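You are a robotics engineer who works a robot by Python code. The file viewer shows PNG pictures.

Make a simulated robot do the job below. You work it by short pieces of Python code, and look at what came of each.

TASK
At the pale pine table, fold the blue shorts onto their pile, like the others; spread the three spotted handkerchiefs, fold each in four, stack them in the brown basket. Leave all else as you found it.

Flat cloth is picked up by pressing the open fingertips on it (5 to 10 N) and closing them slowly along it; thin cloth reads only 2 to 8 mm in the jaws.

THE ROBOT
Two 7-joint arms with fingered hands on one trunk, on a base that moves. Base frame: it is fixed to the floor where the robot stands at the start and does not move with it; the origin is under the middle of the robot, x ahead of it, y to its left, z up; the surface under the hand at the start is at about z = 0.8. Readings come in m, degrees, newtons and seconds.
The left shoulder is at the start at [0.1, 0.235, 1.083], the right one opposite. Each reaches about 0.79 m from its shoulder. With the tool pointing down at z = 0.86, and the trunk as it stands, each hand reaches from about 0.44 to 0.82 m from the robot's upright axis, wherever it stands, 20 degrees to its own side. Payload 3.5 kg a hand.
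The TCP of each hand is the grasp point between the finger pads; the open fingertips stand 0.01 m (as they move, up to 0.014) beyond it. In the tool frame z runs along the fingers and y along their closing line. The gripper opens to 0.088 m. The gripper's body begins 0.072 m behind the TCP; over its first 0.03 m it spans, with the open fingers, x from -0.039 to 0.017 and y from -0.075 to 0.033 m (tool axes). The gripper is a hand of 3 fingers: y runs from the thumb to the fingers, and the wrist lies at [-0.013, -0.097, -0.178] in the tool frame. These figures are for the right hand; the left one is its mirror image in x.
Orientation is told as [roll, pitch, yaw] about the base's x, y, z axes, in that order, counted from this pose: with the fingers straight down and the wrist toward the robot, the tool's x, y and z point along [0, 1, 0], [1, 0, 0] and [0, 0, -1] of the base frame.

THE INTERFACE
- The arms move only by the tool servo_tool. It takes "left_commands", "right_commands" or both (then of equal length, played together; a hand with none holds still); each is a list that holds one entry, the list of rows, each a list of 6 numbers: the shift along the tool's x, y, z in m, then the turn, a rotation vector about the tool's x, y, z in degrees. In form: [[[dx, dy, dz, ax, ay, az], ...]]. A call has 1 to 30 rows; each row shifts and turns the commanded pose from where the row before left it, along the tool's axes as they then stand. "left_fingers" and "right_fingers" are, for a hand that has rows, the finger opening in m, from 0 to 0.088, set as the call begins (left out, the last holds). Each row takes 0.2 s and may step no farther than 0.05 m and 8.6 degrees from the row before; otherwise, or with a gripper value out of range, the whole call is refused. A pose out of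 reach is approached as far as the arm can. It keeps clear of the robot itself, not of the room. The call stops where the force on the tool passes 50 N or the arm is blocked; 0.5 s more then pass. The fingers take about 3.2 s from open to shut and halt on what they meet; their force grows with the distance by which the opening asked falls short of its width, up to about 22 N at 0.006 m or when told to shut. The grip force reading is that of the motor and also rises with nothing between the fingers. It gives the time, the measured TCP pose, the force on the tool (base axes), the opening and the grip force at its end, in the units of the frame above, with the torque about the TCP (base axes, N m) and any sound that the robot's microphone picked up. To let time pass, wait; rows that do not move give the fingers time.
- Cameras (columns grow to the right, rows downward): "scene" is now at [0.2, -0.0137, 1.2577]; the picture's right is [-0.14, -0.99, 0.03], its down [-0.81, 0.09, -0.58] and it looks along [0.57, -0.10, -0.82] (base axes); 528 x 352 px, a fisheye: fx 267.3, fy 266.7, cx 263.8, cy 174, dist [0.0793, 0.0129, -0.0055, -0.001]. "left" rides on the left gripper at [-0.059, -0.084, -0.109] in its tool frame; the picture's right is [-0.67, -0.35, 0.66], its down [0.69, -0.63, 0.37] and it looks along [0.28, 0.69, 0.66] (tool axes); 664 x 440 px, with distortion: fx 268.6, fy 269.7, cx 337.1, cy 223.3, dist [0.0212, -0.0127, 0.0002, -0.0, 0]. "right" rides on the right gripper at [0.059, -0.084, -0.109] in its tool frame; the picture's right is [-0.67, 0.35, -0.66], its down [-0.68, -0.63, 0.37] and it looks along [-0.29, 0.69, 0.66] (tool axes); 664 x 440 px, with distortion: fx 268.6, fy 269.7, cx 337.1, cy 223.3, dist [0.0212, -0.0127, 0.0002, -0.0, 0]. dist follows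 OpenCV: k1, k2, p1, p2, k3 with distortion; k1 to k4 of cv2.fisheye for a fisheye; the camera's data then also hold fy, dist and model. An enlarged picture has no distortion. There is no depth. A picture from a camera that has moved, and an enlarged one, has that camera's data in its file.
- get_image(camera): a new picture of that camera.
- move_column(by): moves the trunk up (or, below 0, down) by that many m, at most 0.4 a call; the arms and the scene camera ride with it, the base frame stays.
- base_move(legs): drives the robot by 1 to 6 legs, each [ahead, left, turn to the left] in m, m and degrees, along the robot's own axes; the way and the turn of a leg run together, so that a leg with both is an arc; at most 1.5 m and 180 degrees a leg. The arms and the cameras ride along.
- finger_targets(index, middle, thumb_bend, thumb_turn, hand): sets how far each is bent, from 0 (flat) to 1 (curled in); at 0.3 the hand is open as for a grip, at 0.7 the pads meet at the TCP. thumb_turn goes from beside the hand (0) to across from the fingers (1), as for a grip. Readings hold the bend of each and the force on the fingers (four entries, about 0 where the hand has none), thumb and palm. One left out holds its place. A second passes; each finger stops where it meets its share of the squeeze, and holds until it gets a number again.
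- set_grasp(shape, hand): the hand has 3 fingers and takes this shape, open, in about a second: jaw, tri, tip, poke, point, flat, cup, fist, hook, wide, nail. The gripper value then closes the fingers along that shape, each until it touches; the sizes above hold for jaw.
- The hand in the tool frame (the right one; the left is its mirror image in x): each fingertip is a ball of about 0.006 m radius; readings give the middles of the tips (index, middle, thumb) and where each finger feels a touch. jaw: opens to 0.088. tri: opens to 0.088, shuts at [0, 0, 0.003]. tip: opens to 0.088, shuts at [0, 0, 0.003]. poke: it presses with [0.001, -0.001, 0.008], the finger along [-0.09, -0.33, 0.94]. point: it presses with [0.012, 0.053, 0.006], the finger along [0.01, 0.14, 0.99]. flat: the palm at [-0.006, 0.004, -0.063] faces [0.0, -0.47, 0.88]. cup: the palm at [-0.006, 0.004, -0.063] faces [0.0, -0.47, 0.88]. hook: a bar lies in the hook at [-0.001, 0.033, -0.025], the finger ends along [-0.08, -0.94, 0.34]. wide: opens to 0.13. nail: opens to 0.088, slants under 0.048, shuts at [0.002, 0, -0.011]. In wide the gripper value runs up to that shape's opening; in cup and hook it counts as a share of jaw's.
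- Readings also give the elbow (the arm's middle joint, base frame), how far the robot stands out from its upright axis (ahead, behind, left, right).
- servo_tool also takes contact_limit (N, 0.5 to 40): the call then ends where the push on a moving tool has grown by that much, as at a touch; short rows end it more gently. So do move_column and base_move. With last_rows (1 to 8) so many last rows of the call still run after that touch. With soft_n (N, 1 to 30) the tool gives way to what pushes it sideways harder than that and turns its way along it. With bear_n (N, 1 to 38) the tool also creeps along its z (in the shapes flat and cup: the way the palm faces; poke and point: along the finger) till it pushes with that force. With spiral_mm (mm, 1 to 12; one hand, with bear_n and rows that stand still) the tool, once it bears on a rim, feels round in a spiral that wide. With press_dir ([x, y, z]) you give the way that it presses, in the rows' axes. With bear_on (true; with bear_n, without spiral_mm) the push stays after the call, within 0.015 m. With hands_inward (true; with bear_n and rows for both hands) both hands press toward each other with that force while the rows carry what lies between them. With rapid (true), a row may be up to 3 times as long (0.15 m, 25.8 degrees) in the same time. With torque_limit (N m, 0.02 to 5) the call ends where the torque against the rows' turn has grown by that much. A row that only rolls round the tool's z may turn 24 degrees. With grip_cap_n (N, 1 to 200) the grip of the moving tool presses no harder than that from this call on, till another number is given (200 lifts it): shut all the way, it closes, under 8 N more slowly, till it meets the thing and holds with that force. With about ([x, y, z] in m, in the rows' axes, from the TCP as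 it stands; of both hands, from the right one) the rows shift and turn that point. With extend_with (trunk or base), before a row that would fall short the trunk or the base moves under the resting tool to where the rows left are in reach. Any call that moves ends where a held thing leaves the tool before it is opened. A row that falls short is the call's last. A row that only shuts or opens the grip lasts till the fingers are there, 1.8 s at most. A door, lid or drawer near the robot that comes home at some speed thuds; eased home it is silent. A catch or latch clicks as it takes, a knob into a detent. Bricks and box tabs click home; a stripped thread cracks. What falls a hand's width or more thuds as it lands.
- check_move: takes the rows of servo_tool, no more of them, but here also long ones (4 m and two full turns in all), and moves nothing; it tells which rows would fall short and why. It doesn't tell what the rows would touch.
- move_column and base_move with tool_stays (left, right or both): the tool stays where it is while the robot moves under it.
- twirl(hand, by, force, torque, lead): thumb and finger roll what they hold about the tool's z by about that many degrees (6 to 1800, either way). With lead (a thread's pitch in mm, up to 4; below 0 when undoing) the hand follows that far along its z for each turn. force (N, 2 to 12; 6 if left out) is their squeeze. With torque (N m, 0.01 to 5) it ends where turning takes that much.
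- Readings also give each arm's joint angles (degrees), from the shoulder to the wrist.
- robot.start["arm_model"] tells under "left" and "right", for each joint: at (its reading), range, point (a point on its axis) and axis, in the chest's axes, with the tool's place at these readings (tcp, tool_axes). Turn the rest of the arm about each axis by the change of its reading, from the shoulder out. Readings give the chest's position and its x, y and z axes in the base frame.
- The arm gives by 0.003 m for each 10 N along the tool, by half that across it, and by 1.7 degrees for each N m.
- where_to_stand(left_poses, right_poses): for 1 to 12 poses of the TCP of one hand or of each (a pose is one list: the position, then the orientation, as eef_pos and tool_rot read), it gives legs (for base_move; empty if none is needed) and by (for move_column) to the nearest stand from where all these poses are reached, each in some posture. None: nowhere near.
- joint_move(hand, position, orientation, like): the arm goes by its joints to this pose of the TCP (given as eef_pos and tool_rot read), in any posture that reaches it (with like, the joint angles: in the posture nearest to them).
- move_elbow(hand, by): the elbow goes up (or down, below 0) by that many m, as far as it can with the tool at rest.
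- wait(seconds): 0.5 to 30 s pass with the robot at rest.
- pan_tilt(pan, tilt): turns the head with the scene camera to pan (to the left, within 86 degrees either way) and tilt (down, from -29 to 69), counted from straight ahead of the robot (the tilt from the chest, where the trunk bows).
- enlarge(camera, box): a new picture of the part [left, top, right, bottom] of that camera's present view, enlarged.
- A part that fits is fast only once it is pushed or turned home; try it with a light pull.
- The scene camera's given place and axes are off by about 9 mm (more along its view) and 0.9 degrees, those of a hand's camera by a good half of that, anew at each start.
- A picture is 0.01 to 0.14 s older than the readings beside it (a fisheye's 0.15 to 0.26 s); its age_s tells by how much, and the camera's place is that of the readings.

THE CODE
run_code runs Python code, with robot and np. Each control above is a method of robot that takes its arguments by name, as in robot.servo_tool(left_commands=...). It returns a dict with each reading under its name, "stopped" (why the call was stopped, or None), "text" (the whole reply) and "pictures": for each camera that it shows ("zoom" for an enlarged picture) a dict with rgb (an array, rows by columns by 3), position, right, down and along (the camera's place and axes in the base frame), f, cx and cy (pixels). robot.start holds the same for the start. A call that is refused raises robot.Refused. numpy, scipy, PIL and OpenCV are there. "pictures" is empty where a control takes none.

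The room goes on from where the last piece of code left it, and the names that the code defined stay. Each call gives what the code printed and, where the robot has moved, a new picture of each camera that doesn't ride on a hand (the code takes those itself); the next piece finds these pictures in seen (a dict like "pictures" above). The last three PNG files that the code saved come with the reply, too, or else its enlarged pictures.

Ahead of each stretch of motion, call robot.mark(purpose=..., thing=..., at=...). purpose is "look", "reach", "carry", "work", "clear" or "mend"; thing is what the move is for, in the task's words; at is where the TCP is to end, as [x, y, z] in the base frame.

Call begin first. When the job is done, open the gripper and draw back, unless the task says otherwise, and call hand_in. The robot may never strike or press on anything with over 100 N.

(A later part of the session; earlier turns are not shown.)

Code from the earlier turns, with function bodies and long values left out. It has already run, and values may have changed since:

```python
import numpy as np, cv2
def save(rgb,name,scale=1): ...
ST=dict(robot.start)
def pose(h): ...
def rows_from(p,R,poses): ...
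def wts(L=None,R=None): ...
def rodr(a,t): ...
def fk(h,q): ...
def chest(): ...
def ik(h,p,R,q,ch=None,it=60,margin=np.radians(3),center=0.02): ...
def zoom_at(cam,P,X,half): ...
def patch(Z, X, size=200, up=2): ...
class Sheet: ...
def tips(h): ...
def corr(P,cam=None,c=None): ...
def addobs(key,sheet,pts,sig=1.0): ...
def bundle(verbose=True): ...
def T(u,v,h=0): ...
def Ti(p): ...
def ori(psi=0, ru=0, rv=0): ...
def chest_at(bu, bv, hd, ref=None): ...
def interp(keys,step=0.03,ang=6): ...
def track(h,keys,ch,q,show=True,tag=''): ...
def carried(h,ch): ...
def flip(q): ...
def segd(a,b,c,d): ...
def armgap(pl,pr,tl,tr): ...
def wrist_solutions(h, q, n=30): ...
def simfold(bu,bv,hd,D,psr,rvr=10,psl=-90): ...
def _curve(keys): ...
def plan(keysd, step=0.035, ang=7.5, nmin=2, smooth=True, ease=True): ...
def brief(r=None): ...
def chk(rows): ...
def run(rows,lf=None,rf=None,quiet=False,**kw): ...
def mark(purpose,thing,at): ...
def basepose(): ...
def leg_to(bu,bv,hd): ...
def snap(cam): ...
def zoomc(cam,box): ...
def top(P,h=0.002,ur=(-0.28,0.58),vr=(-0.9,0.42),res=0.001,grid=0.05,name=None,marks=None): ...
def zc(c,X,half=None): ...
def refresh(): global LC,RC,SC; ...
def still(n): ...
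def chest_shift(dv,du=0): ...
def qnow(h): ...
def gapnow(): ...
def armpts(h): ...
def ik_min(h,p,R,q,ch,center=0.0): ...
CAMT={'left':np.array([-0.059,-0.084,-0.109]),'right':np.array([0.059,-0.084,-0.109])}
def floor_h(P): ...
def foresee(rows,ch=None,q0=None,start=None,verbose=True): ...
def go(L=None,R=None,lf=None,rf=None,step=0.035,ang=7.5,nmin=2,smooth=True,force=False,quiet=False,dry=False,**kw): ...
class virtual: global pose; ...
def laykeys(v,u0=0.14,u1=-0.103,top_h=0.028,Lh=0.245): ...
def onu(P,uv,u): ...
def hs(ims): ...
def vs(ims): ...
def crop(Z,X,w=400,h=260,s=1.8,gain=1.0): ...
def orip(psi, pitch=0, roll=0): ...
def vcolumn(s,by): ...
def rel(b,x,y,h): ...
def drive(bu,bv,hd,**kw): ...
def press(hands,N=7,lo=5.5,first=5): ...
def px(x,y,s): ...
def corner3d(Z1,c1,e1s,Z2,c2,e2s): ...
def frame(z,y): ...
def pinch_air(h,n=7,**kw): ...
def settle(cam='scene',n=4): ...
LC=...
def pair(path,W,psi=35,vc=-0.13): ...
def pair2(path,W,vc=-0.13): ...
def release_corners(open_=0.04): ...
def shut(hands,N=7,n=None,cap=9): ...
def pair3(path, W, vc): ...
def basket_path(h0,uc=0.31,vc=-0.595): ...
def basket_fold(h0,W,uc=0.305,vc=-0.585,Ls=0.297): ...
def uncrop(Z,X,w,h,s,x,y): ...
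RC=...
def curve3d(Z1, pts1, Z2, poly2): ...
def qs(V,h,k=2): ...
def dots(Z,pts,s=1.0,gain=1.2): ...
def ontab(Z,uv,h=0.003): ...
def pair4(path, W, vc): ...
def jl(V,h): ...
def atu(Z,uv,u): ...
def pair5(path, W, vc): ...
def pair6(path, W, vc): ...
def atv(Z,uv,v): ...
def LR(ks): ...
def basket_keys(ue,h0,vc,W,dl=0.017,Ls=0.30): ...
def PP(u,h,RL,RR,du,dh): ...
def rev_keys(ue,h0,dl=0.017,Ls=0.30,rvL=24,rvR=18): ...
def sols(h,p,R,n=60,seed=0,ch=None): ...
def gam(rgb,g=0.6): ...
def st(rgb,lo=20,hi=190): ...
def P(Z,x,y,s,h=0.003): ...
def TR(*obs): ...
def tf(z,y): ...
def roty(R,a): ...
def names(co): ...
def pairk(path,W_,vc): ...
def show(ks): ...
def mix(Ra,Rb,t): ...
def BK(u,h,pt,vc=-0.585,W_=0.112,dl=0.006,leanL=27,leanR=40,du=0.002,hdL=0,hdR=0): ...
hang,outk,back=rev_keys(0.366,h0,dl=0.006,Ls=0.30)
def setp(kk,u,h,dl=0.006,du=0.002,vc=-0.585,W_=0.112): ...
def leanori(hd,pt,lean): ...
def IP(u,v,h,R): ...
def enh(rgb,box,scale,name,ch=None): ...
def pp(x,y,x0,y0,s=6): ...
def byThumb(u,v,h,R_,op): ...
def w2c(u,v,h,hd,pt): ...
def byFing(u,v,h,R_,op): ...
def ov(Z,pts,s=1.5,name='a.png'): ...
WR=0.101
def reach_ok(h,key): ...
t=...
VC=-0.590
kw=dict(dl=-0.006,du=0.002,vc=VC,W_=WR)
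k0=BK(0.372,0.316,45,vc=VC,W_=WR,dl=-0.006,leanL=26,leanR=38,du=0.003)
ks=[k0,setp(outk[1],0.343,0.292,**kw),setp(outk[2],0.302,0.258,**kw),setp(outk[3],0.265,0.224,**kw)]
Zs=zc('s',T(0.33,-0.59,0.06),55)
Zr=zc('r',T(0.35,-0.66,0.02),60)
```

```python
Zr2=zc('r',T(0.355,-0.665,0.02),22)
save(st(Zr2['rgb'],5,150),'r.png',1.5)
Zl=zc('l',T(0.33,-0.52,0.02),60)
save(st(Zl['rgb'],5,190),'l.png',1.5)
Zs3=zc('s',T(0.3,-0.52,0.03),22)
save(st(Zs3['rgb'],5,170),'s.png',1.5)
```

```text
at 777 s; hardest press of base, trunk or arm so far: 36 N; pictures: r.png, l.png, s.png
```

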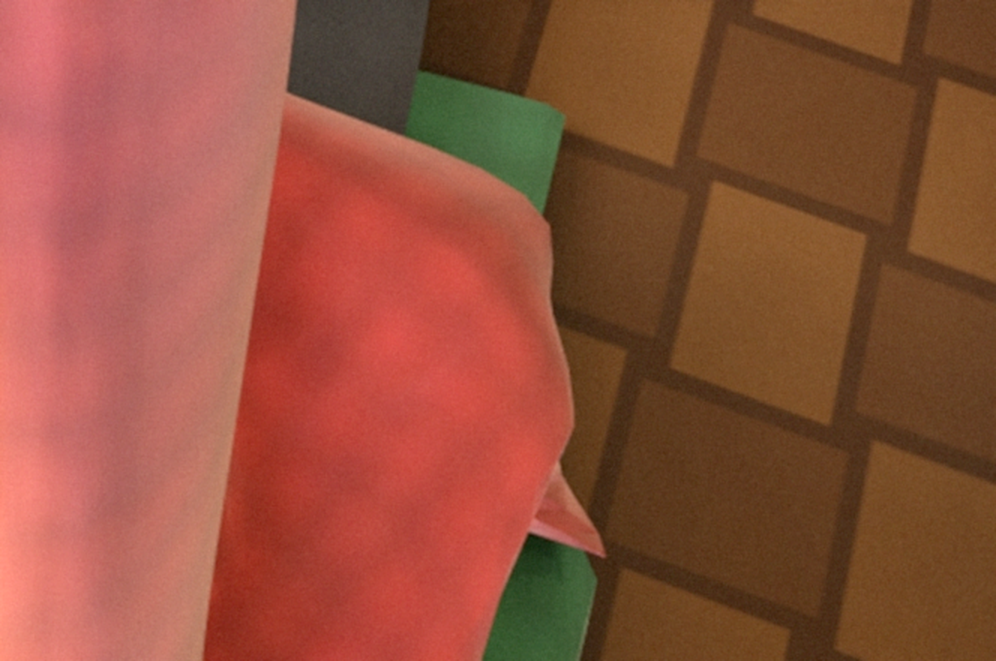

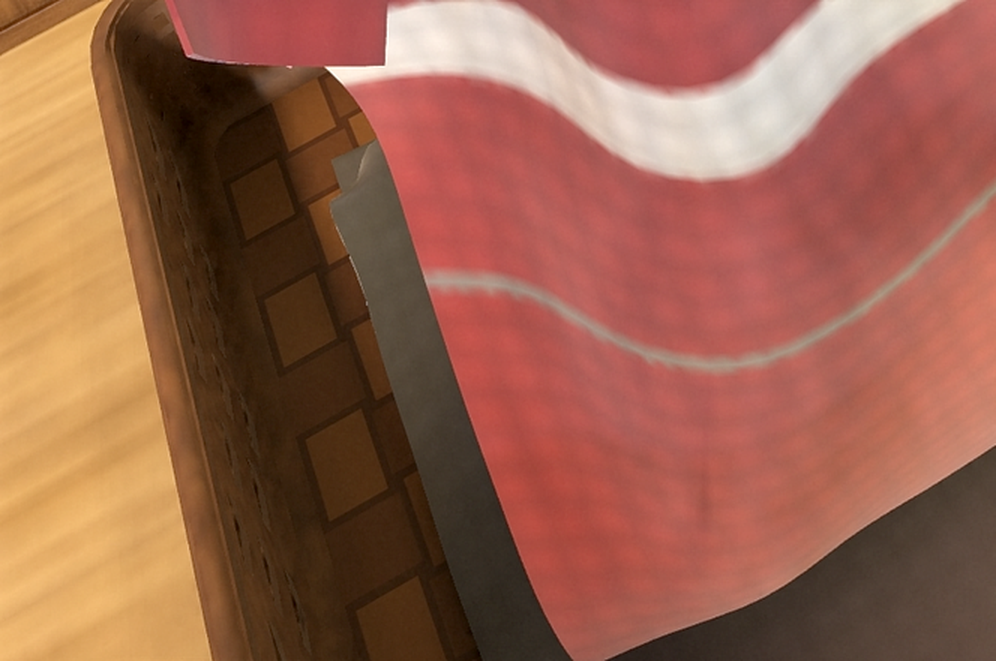

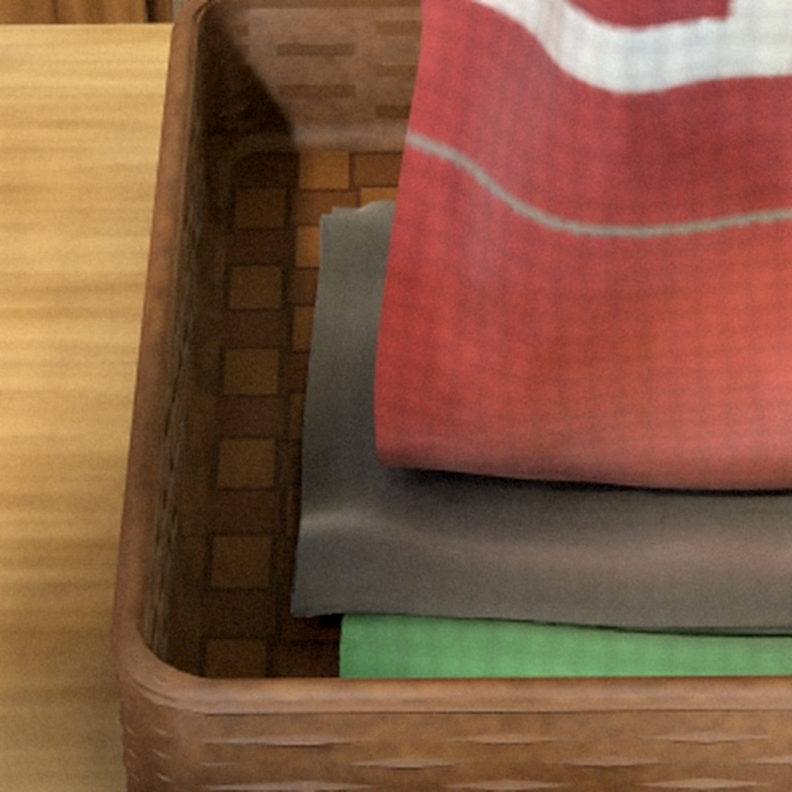

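```python
for hh in (0.32,0.26):
  for pt in (36,46,56):
    out=[]
    for hi,h,leans in((0,'left',(26,34)),(1,'right',(40,32,24))):
        for ln in leans:
            best=None
            for u in np.arange(0.35,0.42,0.005):
                k=BK(u,hh,pt,vc=VC,W_=WR,dl=0,leanL=ln,leanR=ln,du=0)[hi]
                ok,t=reach_ok(h,k)
                if ok: best=round(float(u),3)
                else: break
            out.append((h[0],ln,best))
    print(hh,pt,out)
print(Ti(RC['position']), Ti(LC['position']))
for h in (0.012,0.02,0.03,0.04): print(h,[P(Zr2,x,y,1.5,h).tolist() for x,y in ((605,556),(530,532),(545,215),(290,93))])
```

```text
0.32 36 [('l', 26, 0.37), ('l', 34, 0.37), ('r', 40, 0.38), ('r', 32, 0.385), ('r', 24, 0.395)]
0.32 46 [('l', 26, 0.385), ('l', 34, 0.38), ('r', 40, 0.39), ('r', 32, 0.4), ('r', 24, 0.405)]
0.32 56 [('l', 26, 0.39), ('l', 34, 0.385), ('r', 40, 0.39), ('r', 32, 0.405), ('r', 24, 0.415)]
0.26 36 [('l', 26, 0.38), ('l', 34, 0.375), ('r', 40, 0.385), ('r', 32, 0.395), ('r', 24, 0.4)]
0.26 46 [('l', 26, 0.39), ('l', 34, 0.385), ('r', 40, 0.39), ('r', 32, 0.4), ('r', 24, 0.41)]
0.26 56 [('l', 26, 0.39), ('l', 34, 0.385), ('r', 40, 0.39), ('r', 32, 0.405), ('r', 24, 0.415)]
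[ 0.1397 -0.6713  0.3161] [ 0.1325 -0.5388  0.3112]
0.012 [[0.3472, -0.6774, 0.012], [0.3469, -0.6715, 0.012], [0.3728, -0.6664, 0.012], [0.3756, -0.6436, 0.012]]
0.02 [[0.3417, -0.6772, 0.02], [0.3414, -0.6715, 0.02], [0.3667, -0.6665, 0.02], [0.3694, -0.6443, 0.02]]
0.03 [[0.3349, -0.677, 0.03], [0.3346, -0.6715, 0.03], [0.359, -0.6667, 0.03], [0.3617, -0.6452, 0.03]]
0.04 [[0.3281, -0.6768, 0.04], [0.3278, -0.6715, 0.04], [0.3514, -0.6668, 0.04], [0.3539, -0.6461, 0.04]]
at 777 s; hardest press of base, trunk or arm so far: 36 N; pictures: scene
```

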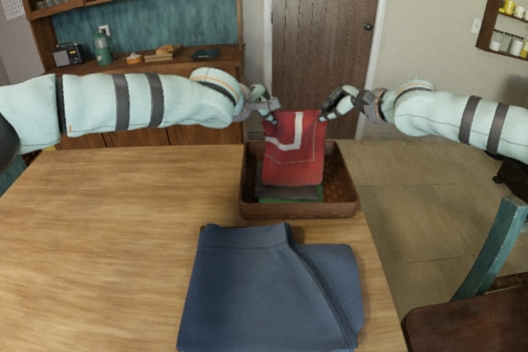

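```python
kA=setp(outk[3],0.272,0.288,dl=-0.007,du=0.003,vc=-0.588,W_=WR)
mark('mend','red handkerchief',kA[1][0])
r=go(**LR([kA]),step=0.016,ang=5,quiet=True)
brief()
refresh()
Zs=zc('s',T(0.31,-0.59,0.04),42);Zr=zc('r',T(0.33,-0.64,0.02),55)
save(st(Zs['rgb'],5,190),'s.png',1.7); save(st(Zr['rgb'],5,190),'r.png',1.5)
```

```text
l uvh [ 0.2733 -0.5374  0.2875] rpy [-26.8 -21.5  -1.7] F [1.5, 0.8, 1.8] open 0.0 grip 9.3 ff [0.0, 0.1, 0.0, 0.0, 0.0, 0.1] q [ 127   40 -106   69   84  -31   90]
r uvh [ 0.2747 -0.6382  0.2941] rpy [ 42.1 -18.   -3.3] F [0.8, 2.2, 0.1] open 0.0 grip 9.2 ff [0.1, 0.0, 0.2, 0.1, 0.0, 0.0] q [112  61 -90  75 106 -24  59]
t 779.2 base [0.0645, -0.5186, -7.6] chest [0.1071, -0.526, 1.0791]
at 779 s; hardest press of base, trunk or arm so far: 36 N; pictures: scene, s.png, r.png
```

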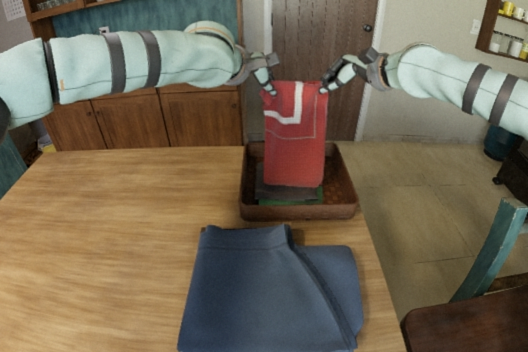

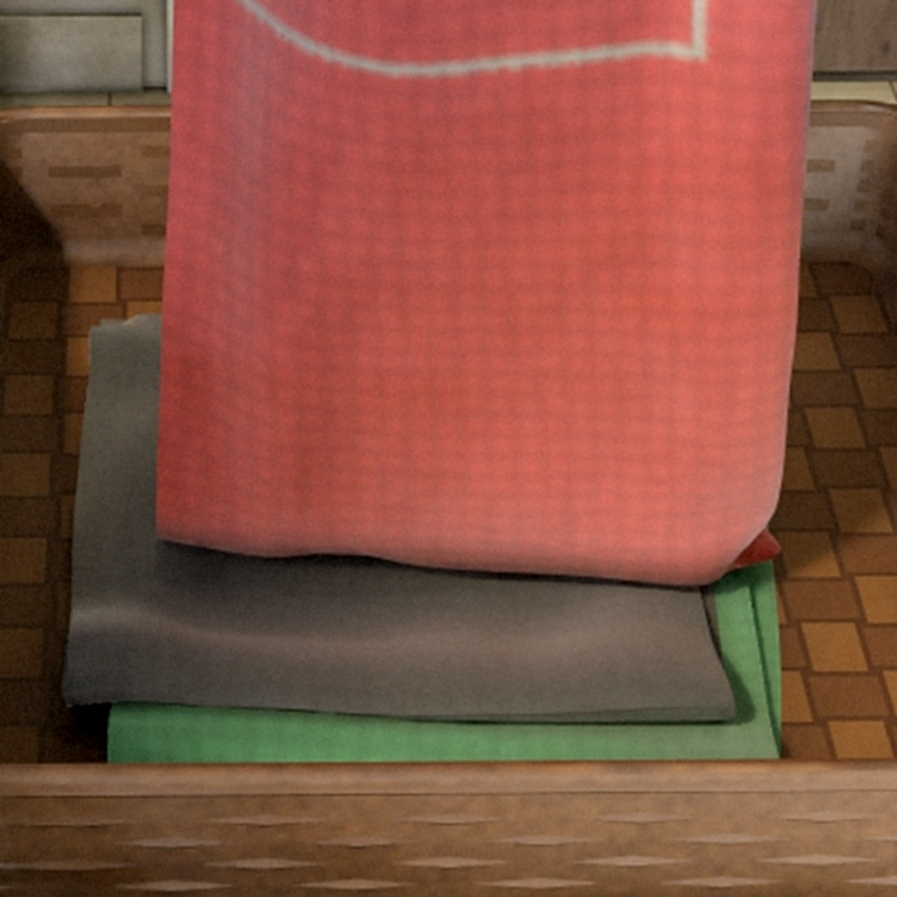

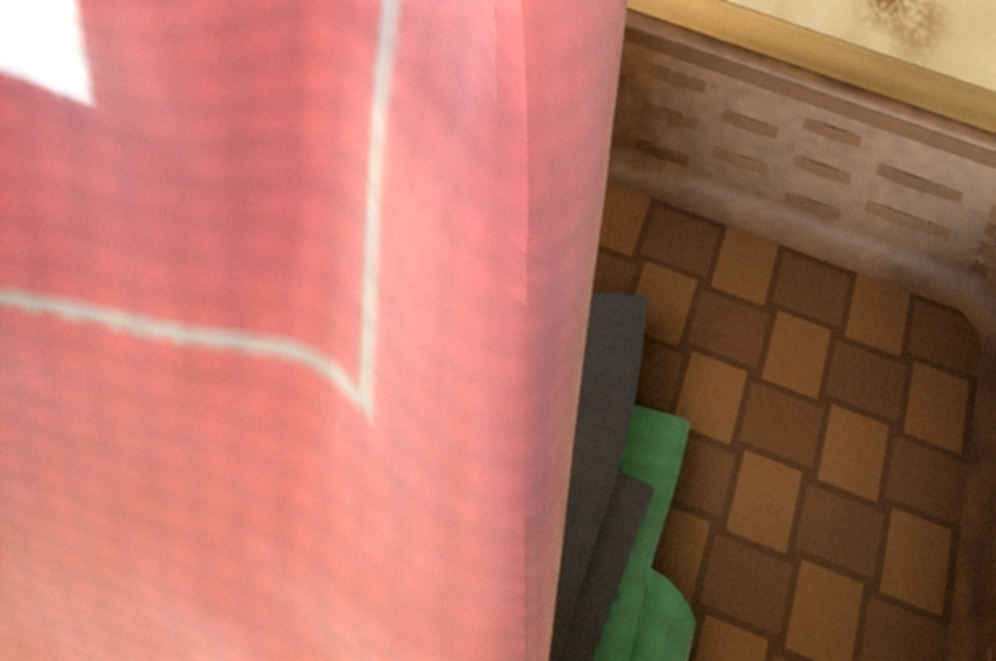

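```python
for h in (0.015,0.025):
    print(h,[P(Zs,x,y,1.7,h).tolist() for x,y in ((160,540),(400,562),(700,585),(781,550))])
Zs3=zc('s',T(0.3,-0.66,0.025),14);Zl=zc('l',T(0.3,-0.52,0.02),50)
save(st(Zs3['rgb'],5,190),'s.png',1.5); save(RC['rgb'],'r.png',1.5); save(LC['rgb'],'l.png',1.5)
```

```text
0.015 [[0.3028, -0.5194, 0.015], [0.2935, -0.5801, 0.015], [0.2839, -0.6546, 0.015], [0.2969, -0.6773, 0.015]]
0.025 [[0.2912, -0.5194, 0.025], [0.2821, -0.5788, 0.025], [0.2727, -0.6517, 0.025], [0.2855, -0.6739, 0.025]]
at 779 s; hardest press of base, trunk or arm so far: 36 N; pictures: s.png, r.png, l.png
```

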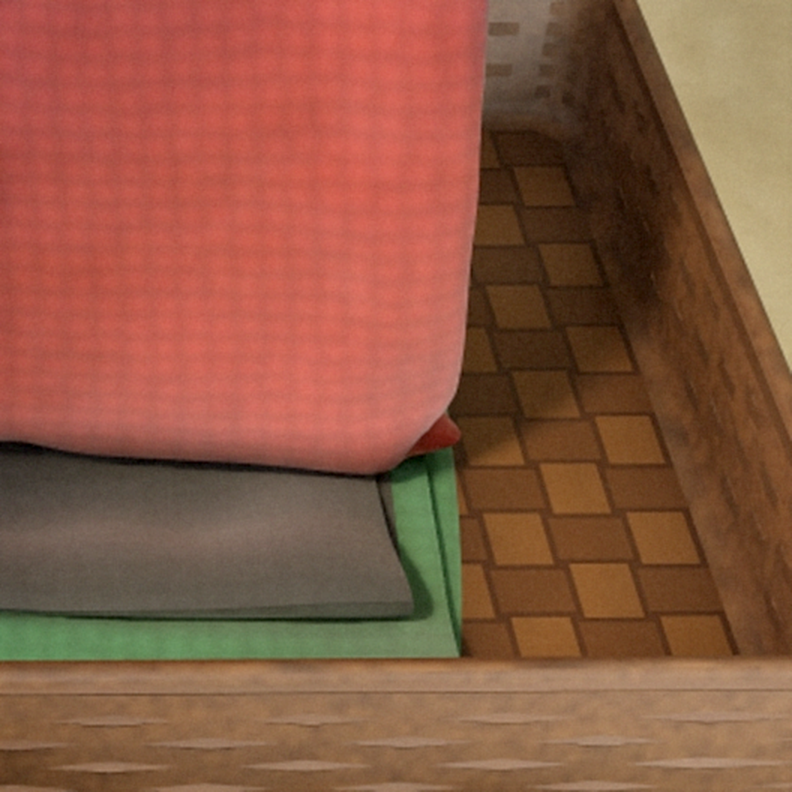

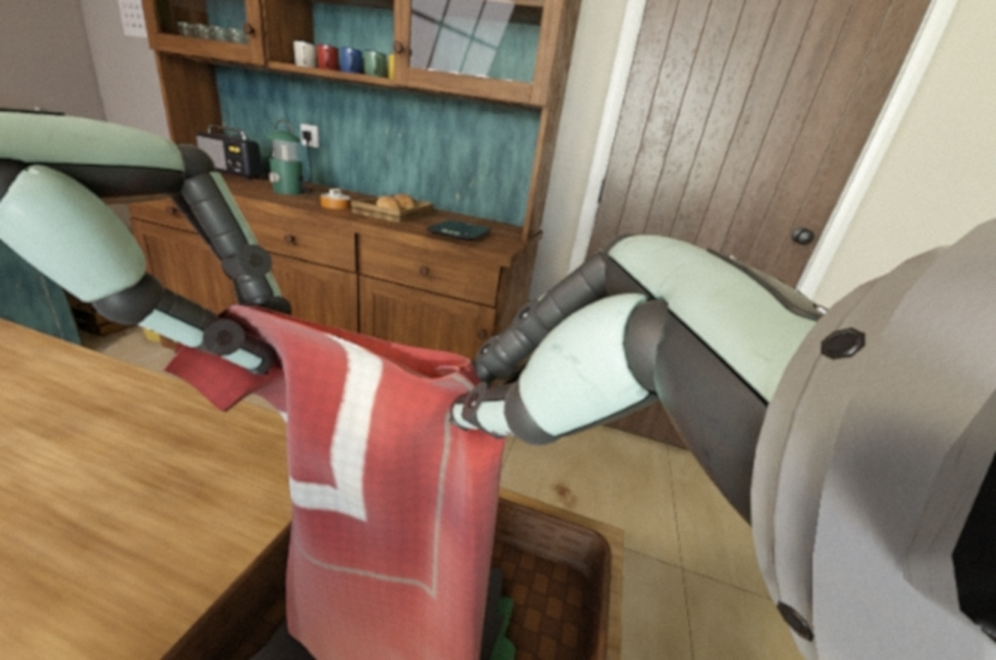

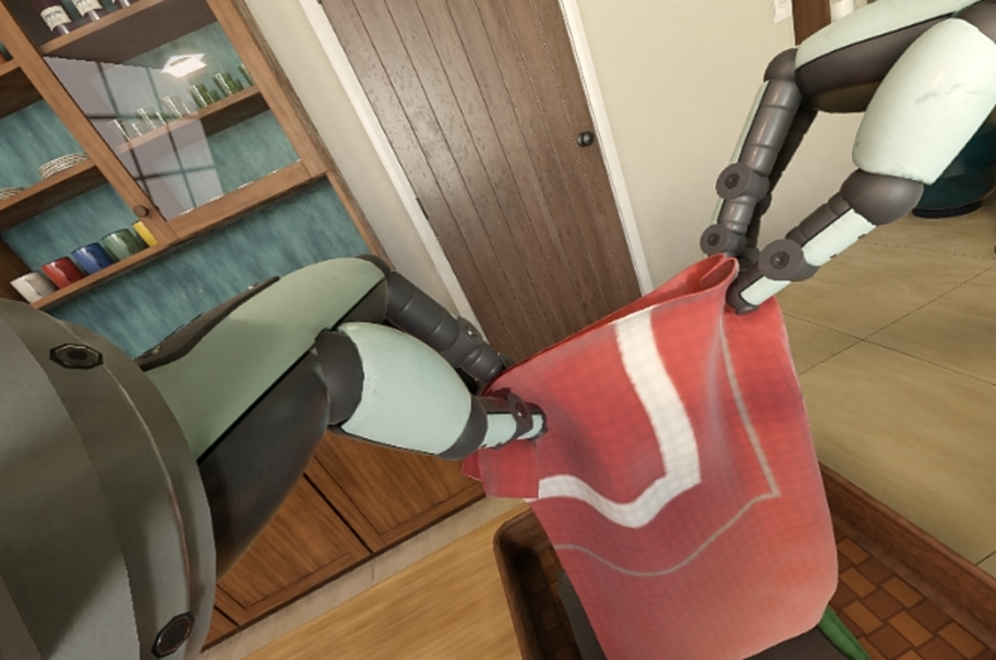

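```python
kw=dict(dl=-0.006,du=0.004,W_=WR)
ks=[setp(outk[3],0.280,0.259,vc=-0.586,**kw),setp(outk[2],0.308,0.247,vc=-0.582,**kw),setp(outk[2],0.343,0.245,vc=-0.579,**kw)]
print(go(**LR(ks),dry=True,step=0.014,ang=5))
mark('mend','red handkerchief',ks[-1][1][0])
r=go(**LR(ks),step=0.014,ang=5,quiet=True)
brief()
refresh()
Zs=zc('s',T(0.31,-0.59,0.04),42)
save(st(Zs['rgb'],5,190),'s.png',1.7); save(RC['rgb'],'r.png',1.5); save(LC['rgb'],'l.png',1.5)
```

```text
foresee {'left': {'arm': 0.269, 'cam': 0.248, 'err': np.float64(0.0), 'q': [116, 28, -103, 43, 93, -20, 66], 'elb': [-0.06, -0.29, 0.36]}, 'right': {'arm': 0.251, 'cam': 0.257, 'err': np.float64(0.0), 'q': [99, 44, -72, 47, 116, -25, 27], 'elb': [-0.07, -0.84, 0.31]}} gap 0.065
11 rows: every row is in reach
True
l uvh [ 0.3411 -0.5285  0.2462] rpy [-26.3 -26.4  -1.7] F [0.7, -0.4, 0.5] open 0.0 grip 9.1 ff [0.0, 0.1, 0.0, 0.1, 0.0, 0.0] q [ 118   30 -107   46   92  -20   70]
r uvh [ 0.3456 -0.6285  0.2523] rpy [ 42.1 -23.9  -2.9] F [-0.3, 2.3, -0.2] open 0.0 grip 8.6 ff [0.0, 0.0, 0.0, 0.0, 0.1, 0.0] q [100  45 -73  50 114 -25  30]
t 782.8 base [0.0645, -0.5186, -7.6] chest [0.108, -0.526, 1.0768]
at 783 s; hardest press of base, trunk or arm so far: 36 N; pictures: scene, s.png, r.png, l.png
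```

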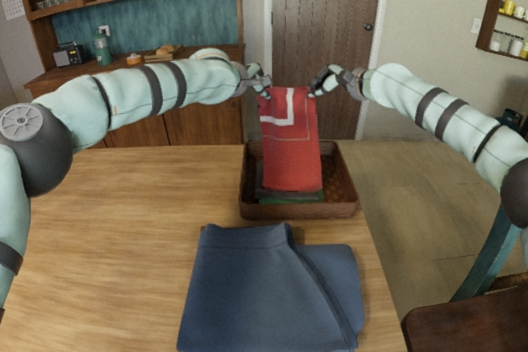

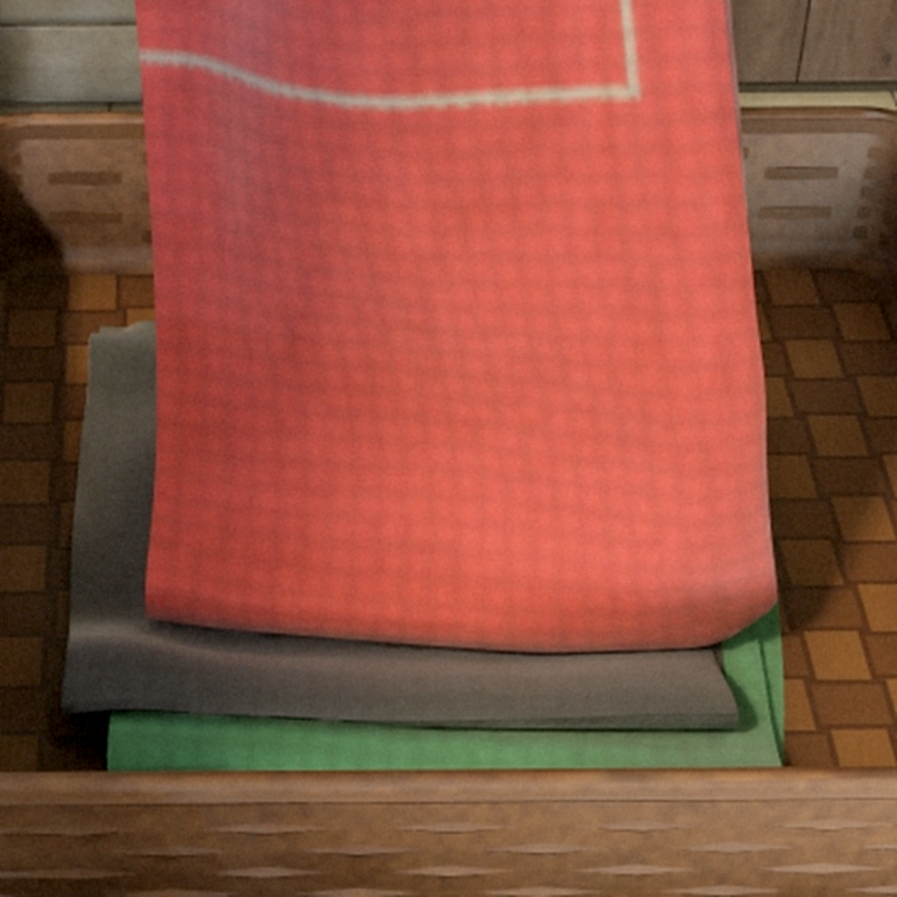

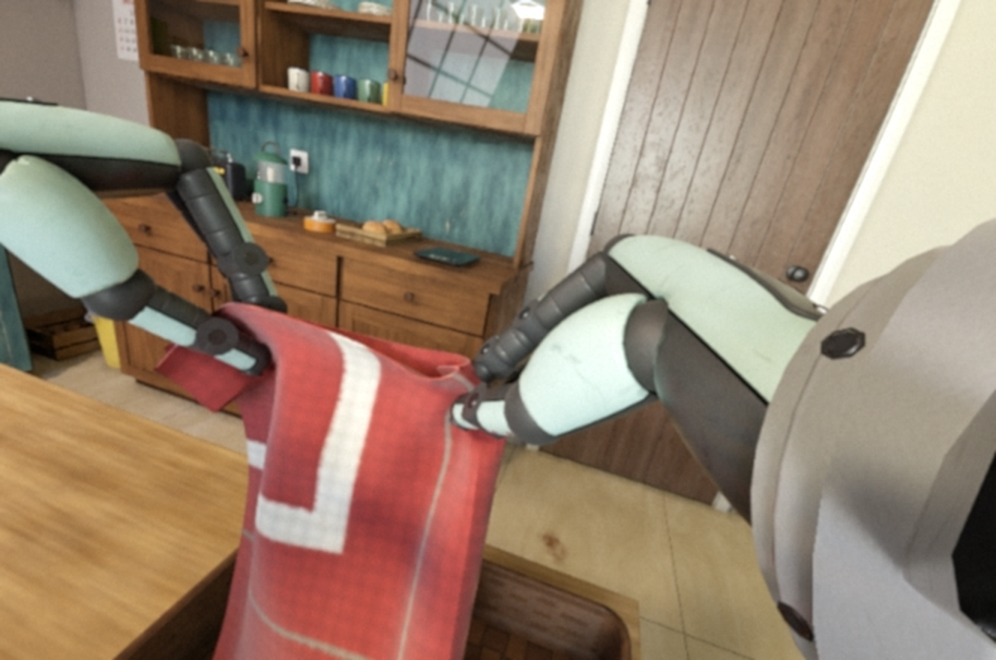

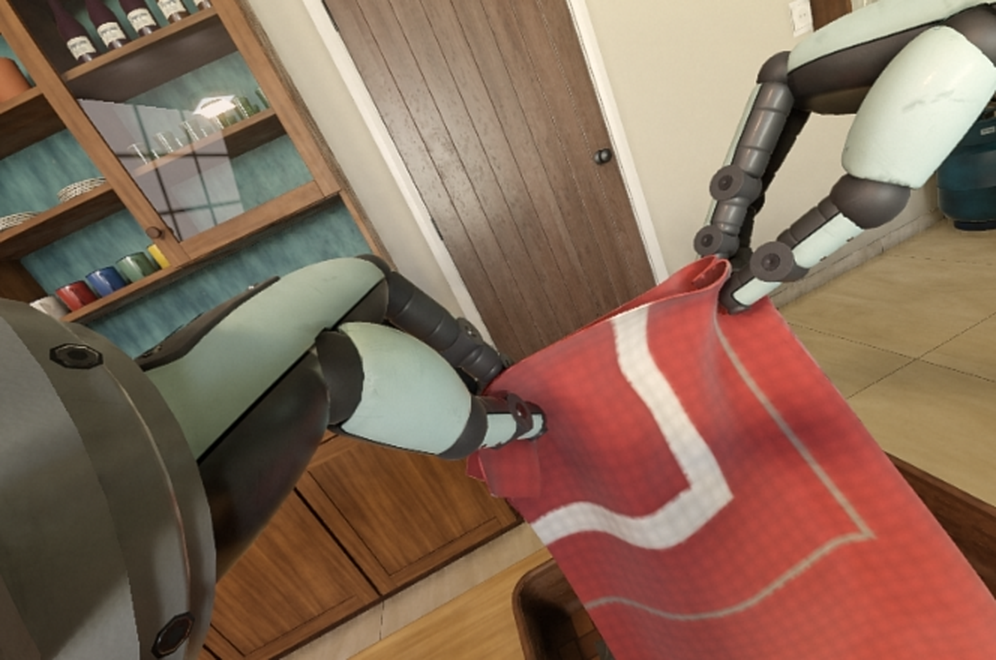

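```python
k1=BK(0.348,0.298,33,vc=-0.578,W_=WR,dl=-0.006,leanL=26,leanR=39,du=0.006)
k2=BK(0.364,0.328,42,vc=-0.572,W_=WR,dl=-0.008,leanL=26,leanR=35,du=0.012)
k3=BK(0.382,0.316,49,vc=-0.562,W_=0.099,dl=-0.013,leanL=28,leanR=31,du=0.017)
print(go(**LR([k1,k2,k3]),dry=True,step=0.018,ang=5))
mark('mend','red handkerchief',k3[1][0])
r=go(**LR([k1,k2,k3]),step=0.018,ang=5,quiet=True)
brief()
refresh()
Zs=zc('s',T(0.36,-0.59,0.04),42)
save(st(Zs['rgb'],5,190),'s.png',1.7); save(RC['rgb'],'r.png',1.5)
```

```text
foresee {'left': {'arm': 0.27, 'cam': 0.253, 'err': np.float64(0.0), 'q': [110, 27, -85, 35, 25, -11, 102], 'elb': [-0.05, -0.29, 0.33]}, 'right': {'arm': 0.243, 'cam': 0.261, 'err': np.float64(0.0), 'q': [103, 26, -46, 20, 118, -18, -23], 'elb': [-0.06, -0.75, 0.31]}} gap 0.062
11 rows: every row is in reach
True
l uvh [ 0.3819 -0.5128  0.316 ] rpy [-27.7 -49.   -0.3] F [0.8, -2.1, 1.2] open 0.0 grip 8.8 ff [0.0, 0.1, 0.0, 0.0, 0.0, 0.0] q [110  29 -85  38  24 -13 104]
r uvh [ 0.4014 -0.611   0.3288] rpy [ 31.3 -48.9  -0.5] F [-0.1, 4.4, 1.8] open 0.0 grip 8.7 ff [0.1, 0.0, 0.1, 0.1, 0.0, 0.0] q [103  28 -49  24 113 -16 -16]
t 785.6 base [0.0645, -0.5186, -7.6] chest [0.1082, -0.5258, 1.0768]
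at 786 s; hardest press of base, trunk or arm so far: 36 N; pictures: scene, s.png, r.png
```

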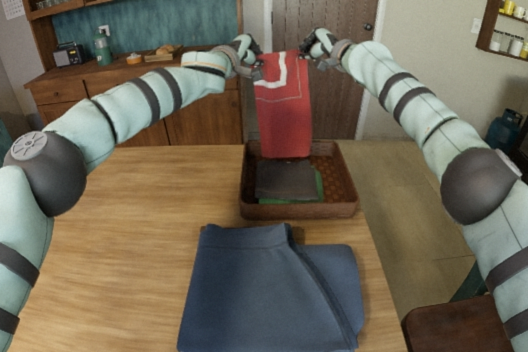

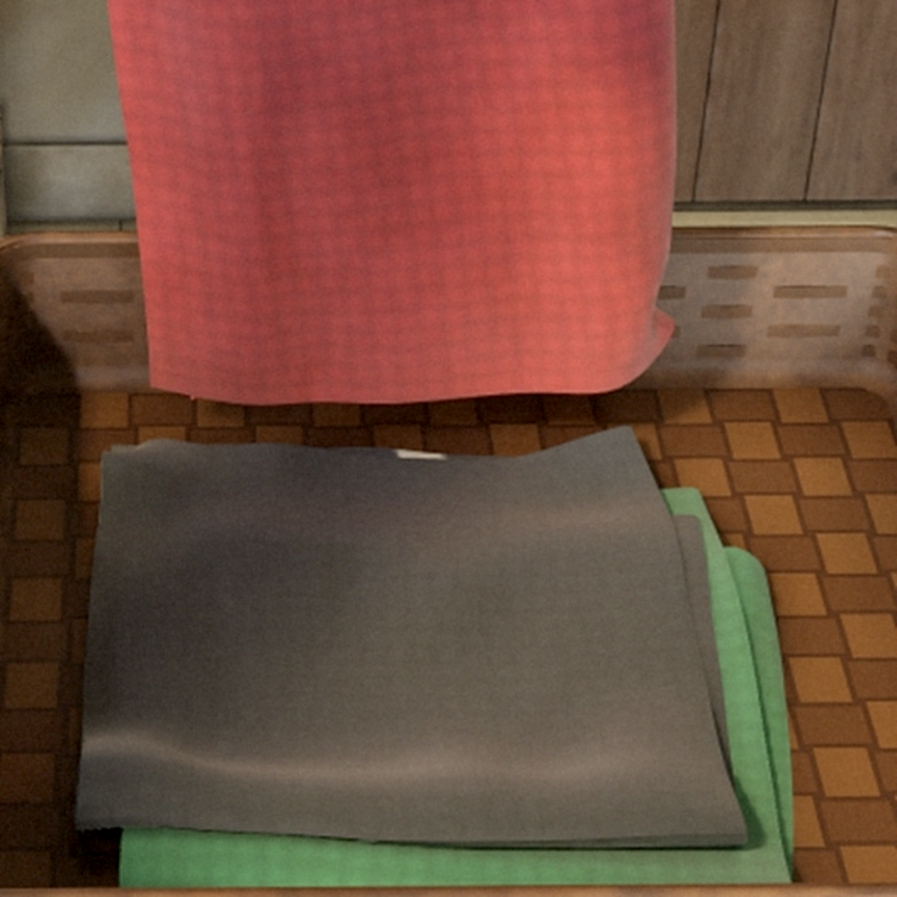

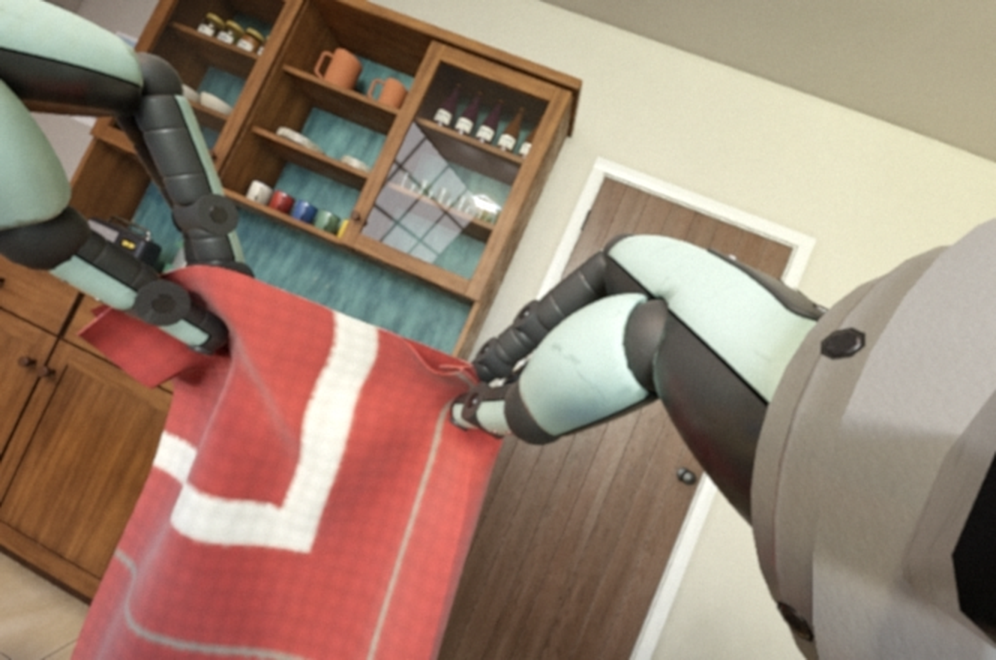

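```python
for u in (0.38,0.39,0.40,0.41,0.42):
    print(u,[np.round(atu(Zs,px(x,y,1.7),u),3).tolist() for x,y in ((151,388),(350,404),(600,393),(676,330))])
for h in (0.012,0.02): print([P(Zs,x,y,1.7,h).tolist() for x,y in ((104,452),(420,452),(631,427),(78,828),(746,846))])
```

```text
0.38 [[0.38, -0.514, 0.047], [0.38, -0.568, 0.041], [0.38, -0.636, 0.044], [0.38, -0.654, 0.065]]
0.39 [[0.39, -0.514, 0.04], [0.39, -0.569, 0.034], [0.39, -0.637, 0.037], [0.39, -0.656, 0.058]]
0.4 [[0.4, -0.514, 0.033], [0.4, -0.57, 0.027], [0.4, -0.639, 0.03], [0.4, -0.658, 0.051]]
0.41 [[0.41, -0.514, 0.026], [0.41, -0.571, 0.02], [0.41, -0.641, 0.023], [0.41, -0.661, 0.045]]
0.42 [[0.42, -0.514, 0.019], [0.42, -0.571, 0.013], [0.42, -0.643, 0.016], [0.42, -0.663, 0.038]]
[[0.399, -0.5006, 0.012], [0.3978, -0.5899, 0.012], [0.409, -0.6511, 0.012], [0.2468, -0.4963, 0.012], [0.239, -0.6556, 0.012]]
[[0.3881, -0.5009, 0.02], [0.387, -0.5887, 0.02], [0.398, -0.6488, 0.02], [0.2386, -0.4967, 0.02], [0.2308, -0.6532, 0.02]]
at 786 s; hardest press of base, trunk or arm so far: 36 N; pictures: none, as the robot has not moved
```

```python
def KK(u,h,pt,vc,dl,du,lL,lR,W_=0.1): return BK(u,h,pt,vc=vc,W_=W_,dl=dl,leanL=lL,leanR=lR,du=du)
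ks=[KK(0.378,0.305,48,-0.562,-0.013,0.017,28,31,0.099),KK(0.361,0.298,45,-0.563,-0.013,0.015,28,33,0.099),KK(0.344,0.289,41,-0.565,-0.012,0.012,27,35),
    KK(0.325,0.272,35,-0.568,-0.011,0.009,27,37),KK(0.298,0.247,28,-0.574,-0.008,0.006,27,39),KK(0.268,0.216,20,-0.579,-0.006,0.003,27,41,0.101)]
print(go(**LR(ks),dry=True,step=0.021,ang=6))
rows=plan({'left':[k[0] for k in ks],'right':[k[1] for k in ks]},0.021,6)
print(np.round(np.linalg.norm(rows['right'][:,:3],axis=1),3))
mark('work','red handkerchief',ks[-1][1][0])
r=run(rows,quiet=True);print(r['stopped'])
brief()
refresh()
Zs=zc('s',T(0.31,-0.59,0.04),42);Zr=zc('r',T(0.35,-0.66,0.02),55)
save(st(Zs['rgb'],5,190),'s.png',1.7); save(st(Zr['rgb'],5,190),'r.png',1.5)
top(Zr,0.018,(0.22,0.46),(-0.74,-0.58),0.0004,name='t.png')
```

```text
foresee {'left': {'arm': 0.256, 'cam': 0.234, 'err': np.float64(0.0), 'q': [116, 41, -98, 74, 66, -35, 103], 'elb': [-0.07, -0.23, 0.38]}, 'right': {'arm': 0.237, 'cam': 0.237, 'err': np.float64(0.0), 'q': [107, 59, -95, 77, 97, -12, 58], 'elb': [-0.11, -0.9, 0.35]}} gap 0.061
11 rows: every row is in reach
True
[0.005 0.011 0.02  0.021 0.018 0.02  0.021 0.021 0.02  0.012 0.004]
None
l uvh [ 0.2681 -0.5289  0.215 ] rpy [-27.5 -20.4   0.4] F [0.0, -0.8, 1.0] open 0.0 grip 9.4 ff [0.0, 0.0, 0.0, 0.0, 0.0, 0.0] q [117  42 -99  75  64 -35 107]
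r uvh [ 0.269  -0.6315  0.2223] rpy [ 40.9 -20.2   0.1] F [2.2, 1.7, 1.0] open 0.0 grip 8.9 ff [0.0, 0.0, 0.0, 0.0, 0.0, 0.0] q [ 117   59 -110   79  111   -3   48]
t 790.4 base [0.0645, -0.5186, -7.6] chest [0.1077, -0.5259, 1.0769]
at 790 s; hardest press of base, trunk or arm so far: 36 N; pictures: scene, s.png, r.png, t.png
```

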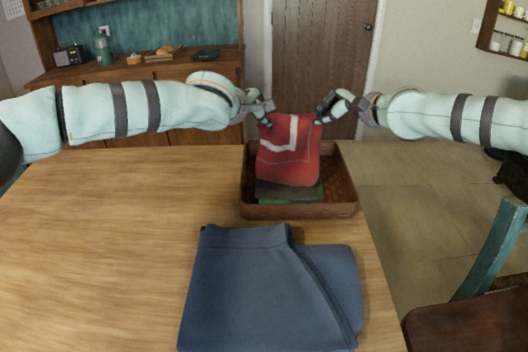

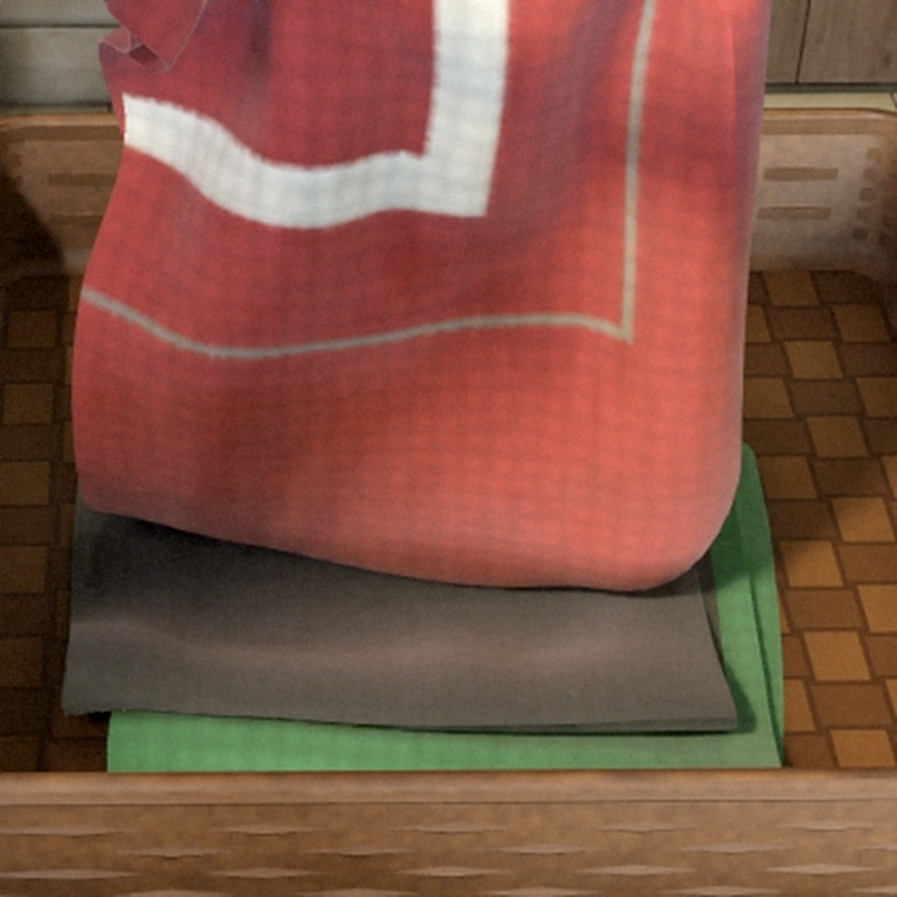

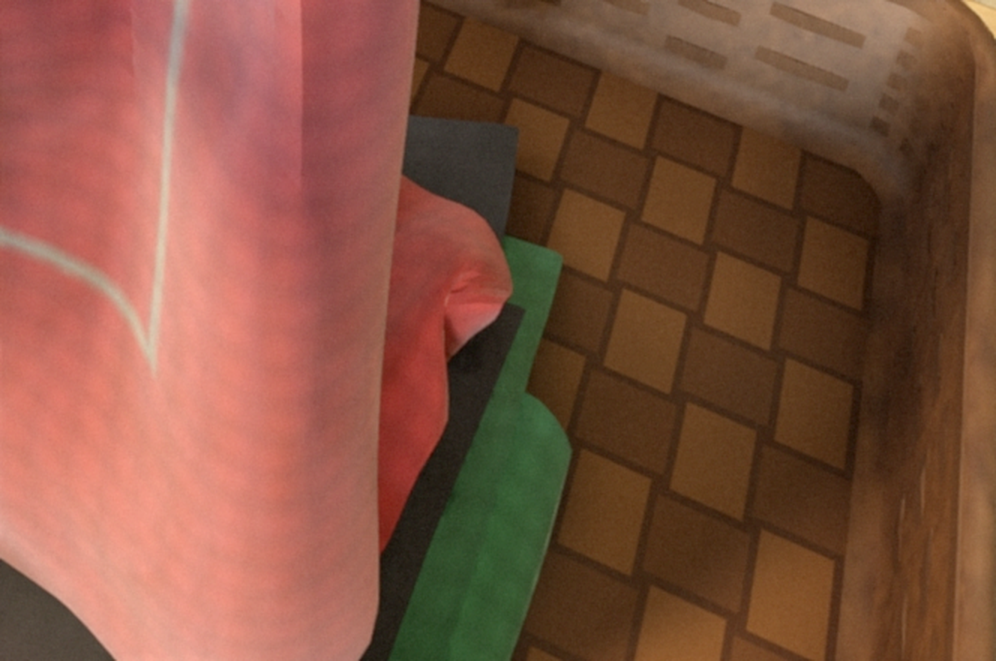

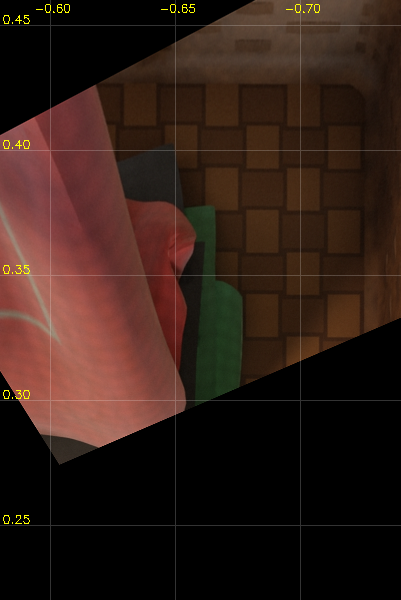

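```python
Zr2=zc('r',T(0.362,-0.648,0.022),20)
save(st(Zr2['rgb'],5,170),'r.png',1.5)
Zl=zc('l',T(0.34,-0.51,0.02),55)
save(st(Zl['rgb'],5,190),'l.png',1.5)
for h in (0.02,0.03):
    print(h,[P(Zs,x,y,1.7,h).tolist() for x,y in ((85,505),(300,556),(480,585),(640,590),(720,530))])
```

```text
0.02 [[0.3143, -0.5001, 0.02], [0.2936, -0.5544, 0.02], [0.2821, -0.5986, 0.02], [0.2798, -0.6379, 0.02], [0.3024, -0.6614, 0.02]]
0.03 [[0.3023, -0.5005, 0.03], [0.2821, -0.5537, 0.03], [0.2708, -0.5968, 0.03], [0.2686, -0.6353, 0.03], [0.2907, -0.6582, 0.03]]
at 790 s; hardest press of base, trunk or arm so far: 36 N; pictures: r.png, l.png
```

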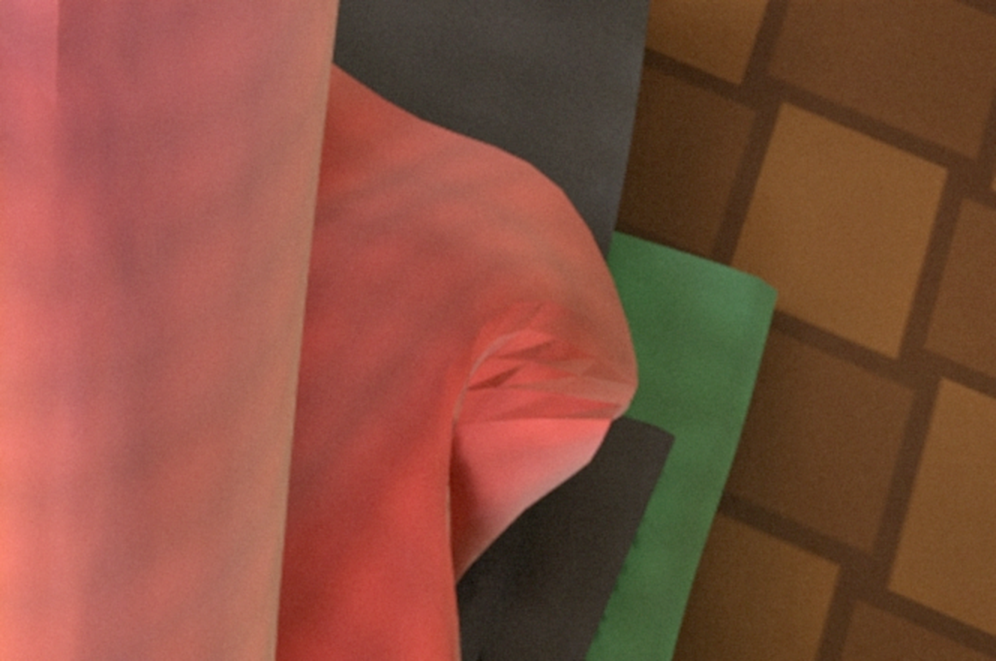

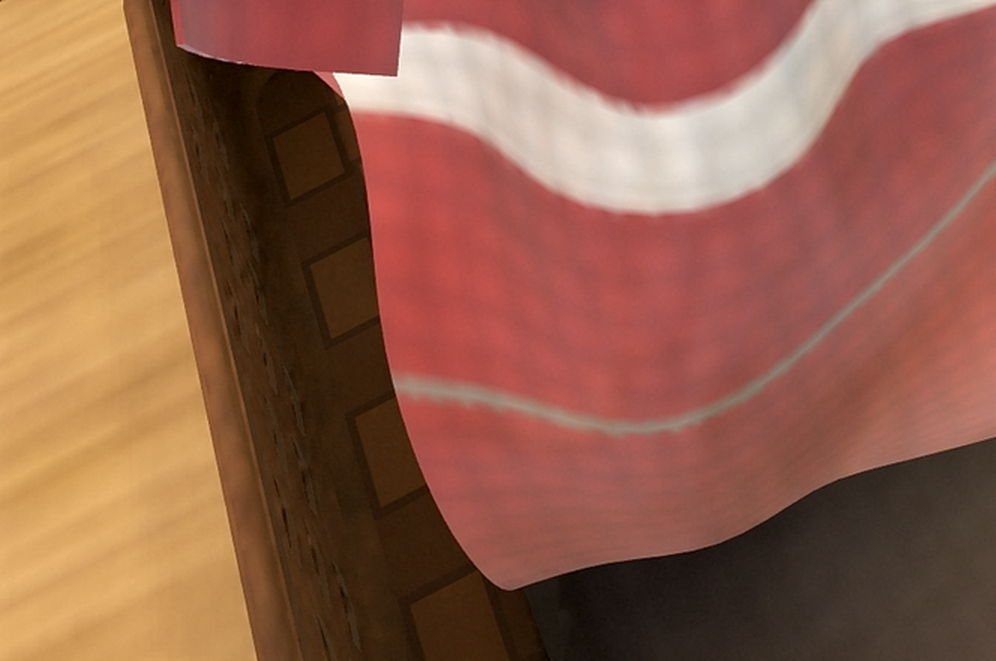

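```python
ks=[KK(0.305,0.250,30,-0.574,-0.009,0.008,27,38),KK(0.345,0.279,41,-0.567,-0.013,0.016,27,34,0.099),KK(0.372,0.290,48,-0.563,-0.015,0.026,28,31,0.096)]
print(go(**LR(ks),dry=True,step=0.021,ang=6))
mark('mend','red handkerchief',ks[-1][1][0])
r=go(**LR(ks),step=0.021,ang=6,quiet=True)
brief()
refresh()
Zs=zc('s',T(0.36,-0.59,0.04),42);Zs2=zc('s',T(0.38,-0.645,0.03),16)
save(st(Zs['rgb'],5,190),'s.png',1.7); save(st(Zs2['rgb'],5,190),'s2.png',1.5)
```

```text
foresee {'left': {'arm': 0.249, 'cam': 0.233, 'err': np.float64(0.0), 'q': [107, 30, -82, 43, 17, -16, 109], 'elb': [-0.05, -0.28, 0.32]}, 'right': {'arm': 0.239, 'cam': 0.238, 'err': np.float64(0.0), 'q': [100, 27, -48, 24, 114, -16, -19], 'elb': [-0.06, -0.76, 0.3]}} gap 0.061
10 rows: every row is in reach
True
l uvh [ 0.3723 -0.5152  0.2901] rpy [-27.6 -47.5  -0.4] F [2.5, -1.0, 0.9] open 0.0 grip 8.8 ff [0.0, 0.0, 0.1, 0.0, 0.0, 0.0] q [107  31 -81  45  20 -18 107]
r uvh [ 0.4006 -0.6093  0.3041] rpy [ 31.3 -47.8   0.1] F [0.0, 2.5, -0.1] open 0.0 grip 9.0 ff [0.1, 0.1, 0.0, 0.1, 0.0, 0.0] q [100  28 -50  26 114 -15 -17]
t 793.5 base [0.0645, -0.5186, -7.6] chest [0.1082, -0.5257, 1.0771]
at 794 s; hardest press of base, trunk or arm so far: 36 N; pictures: scene, s.png, s2.png
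```

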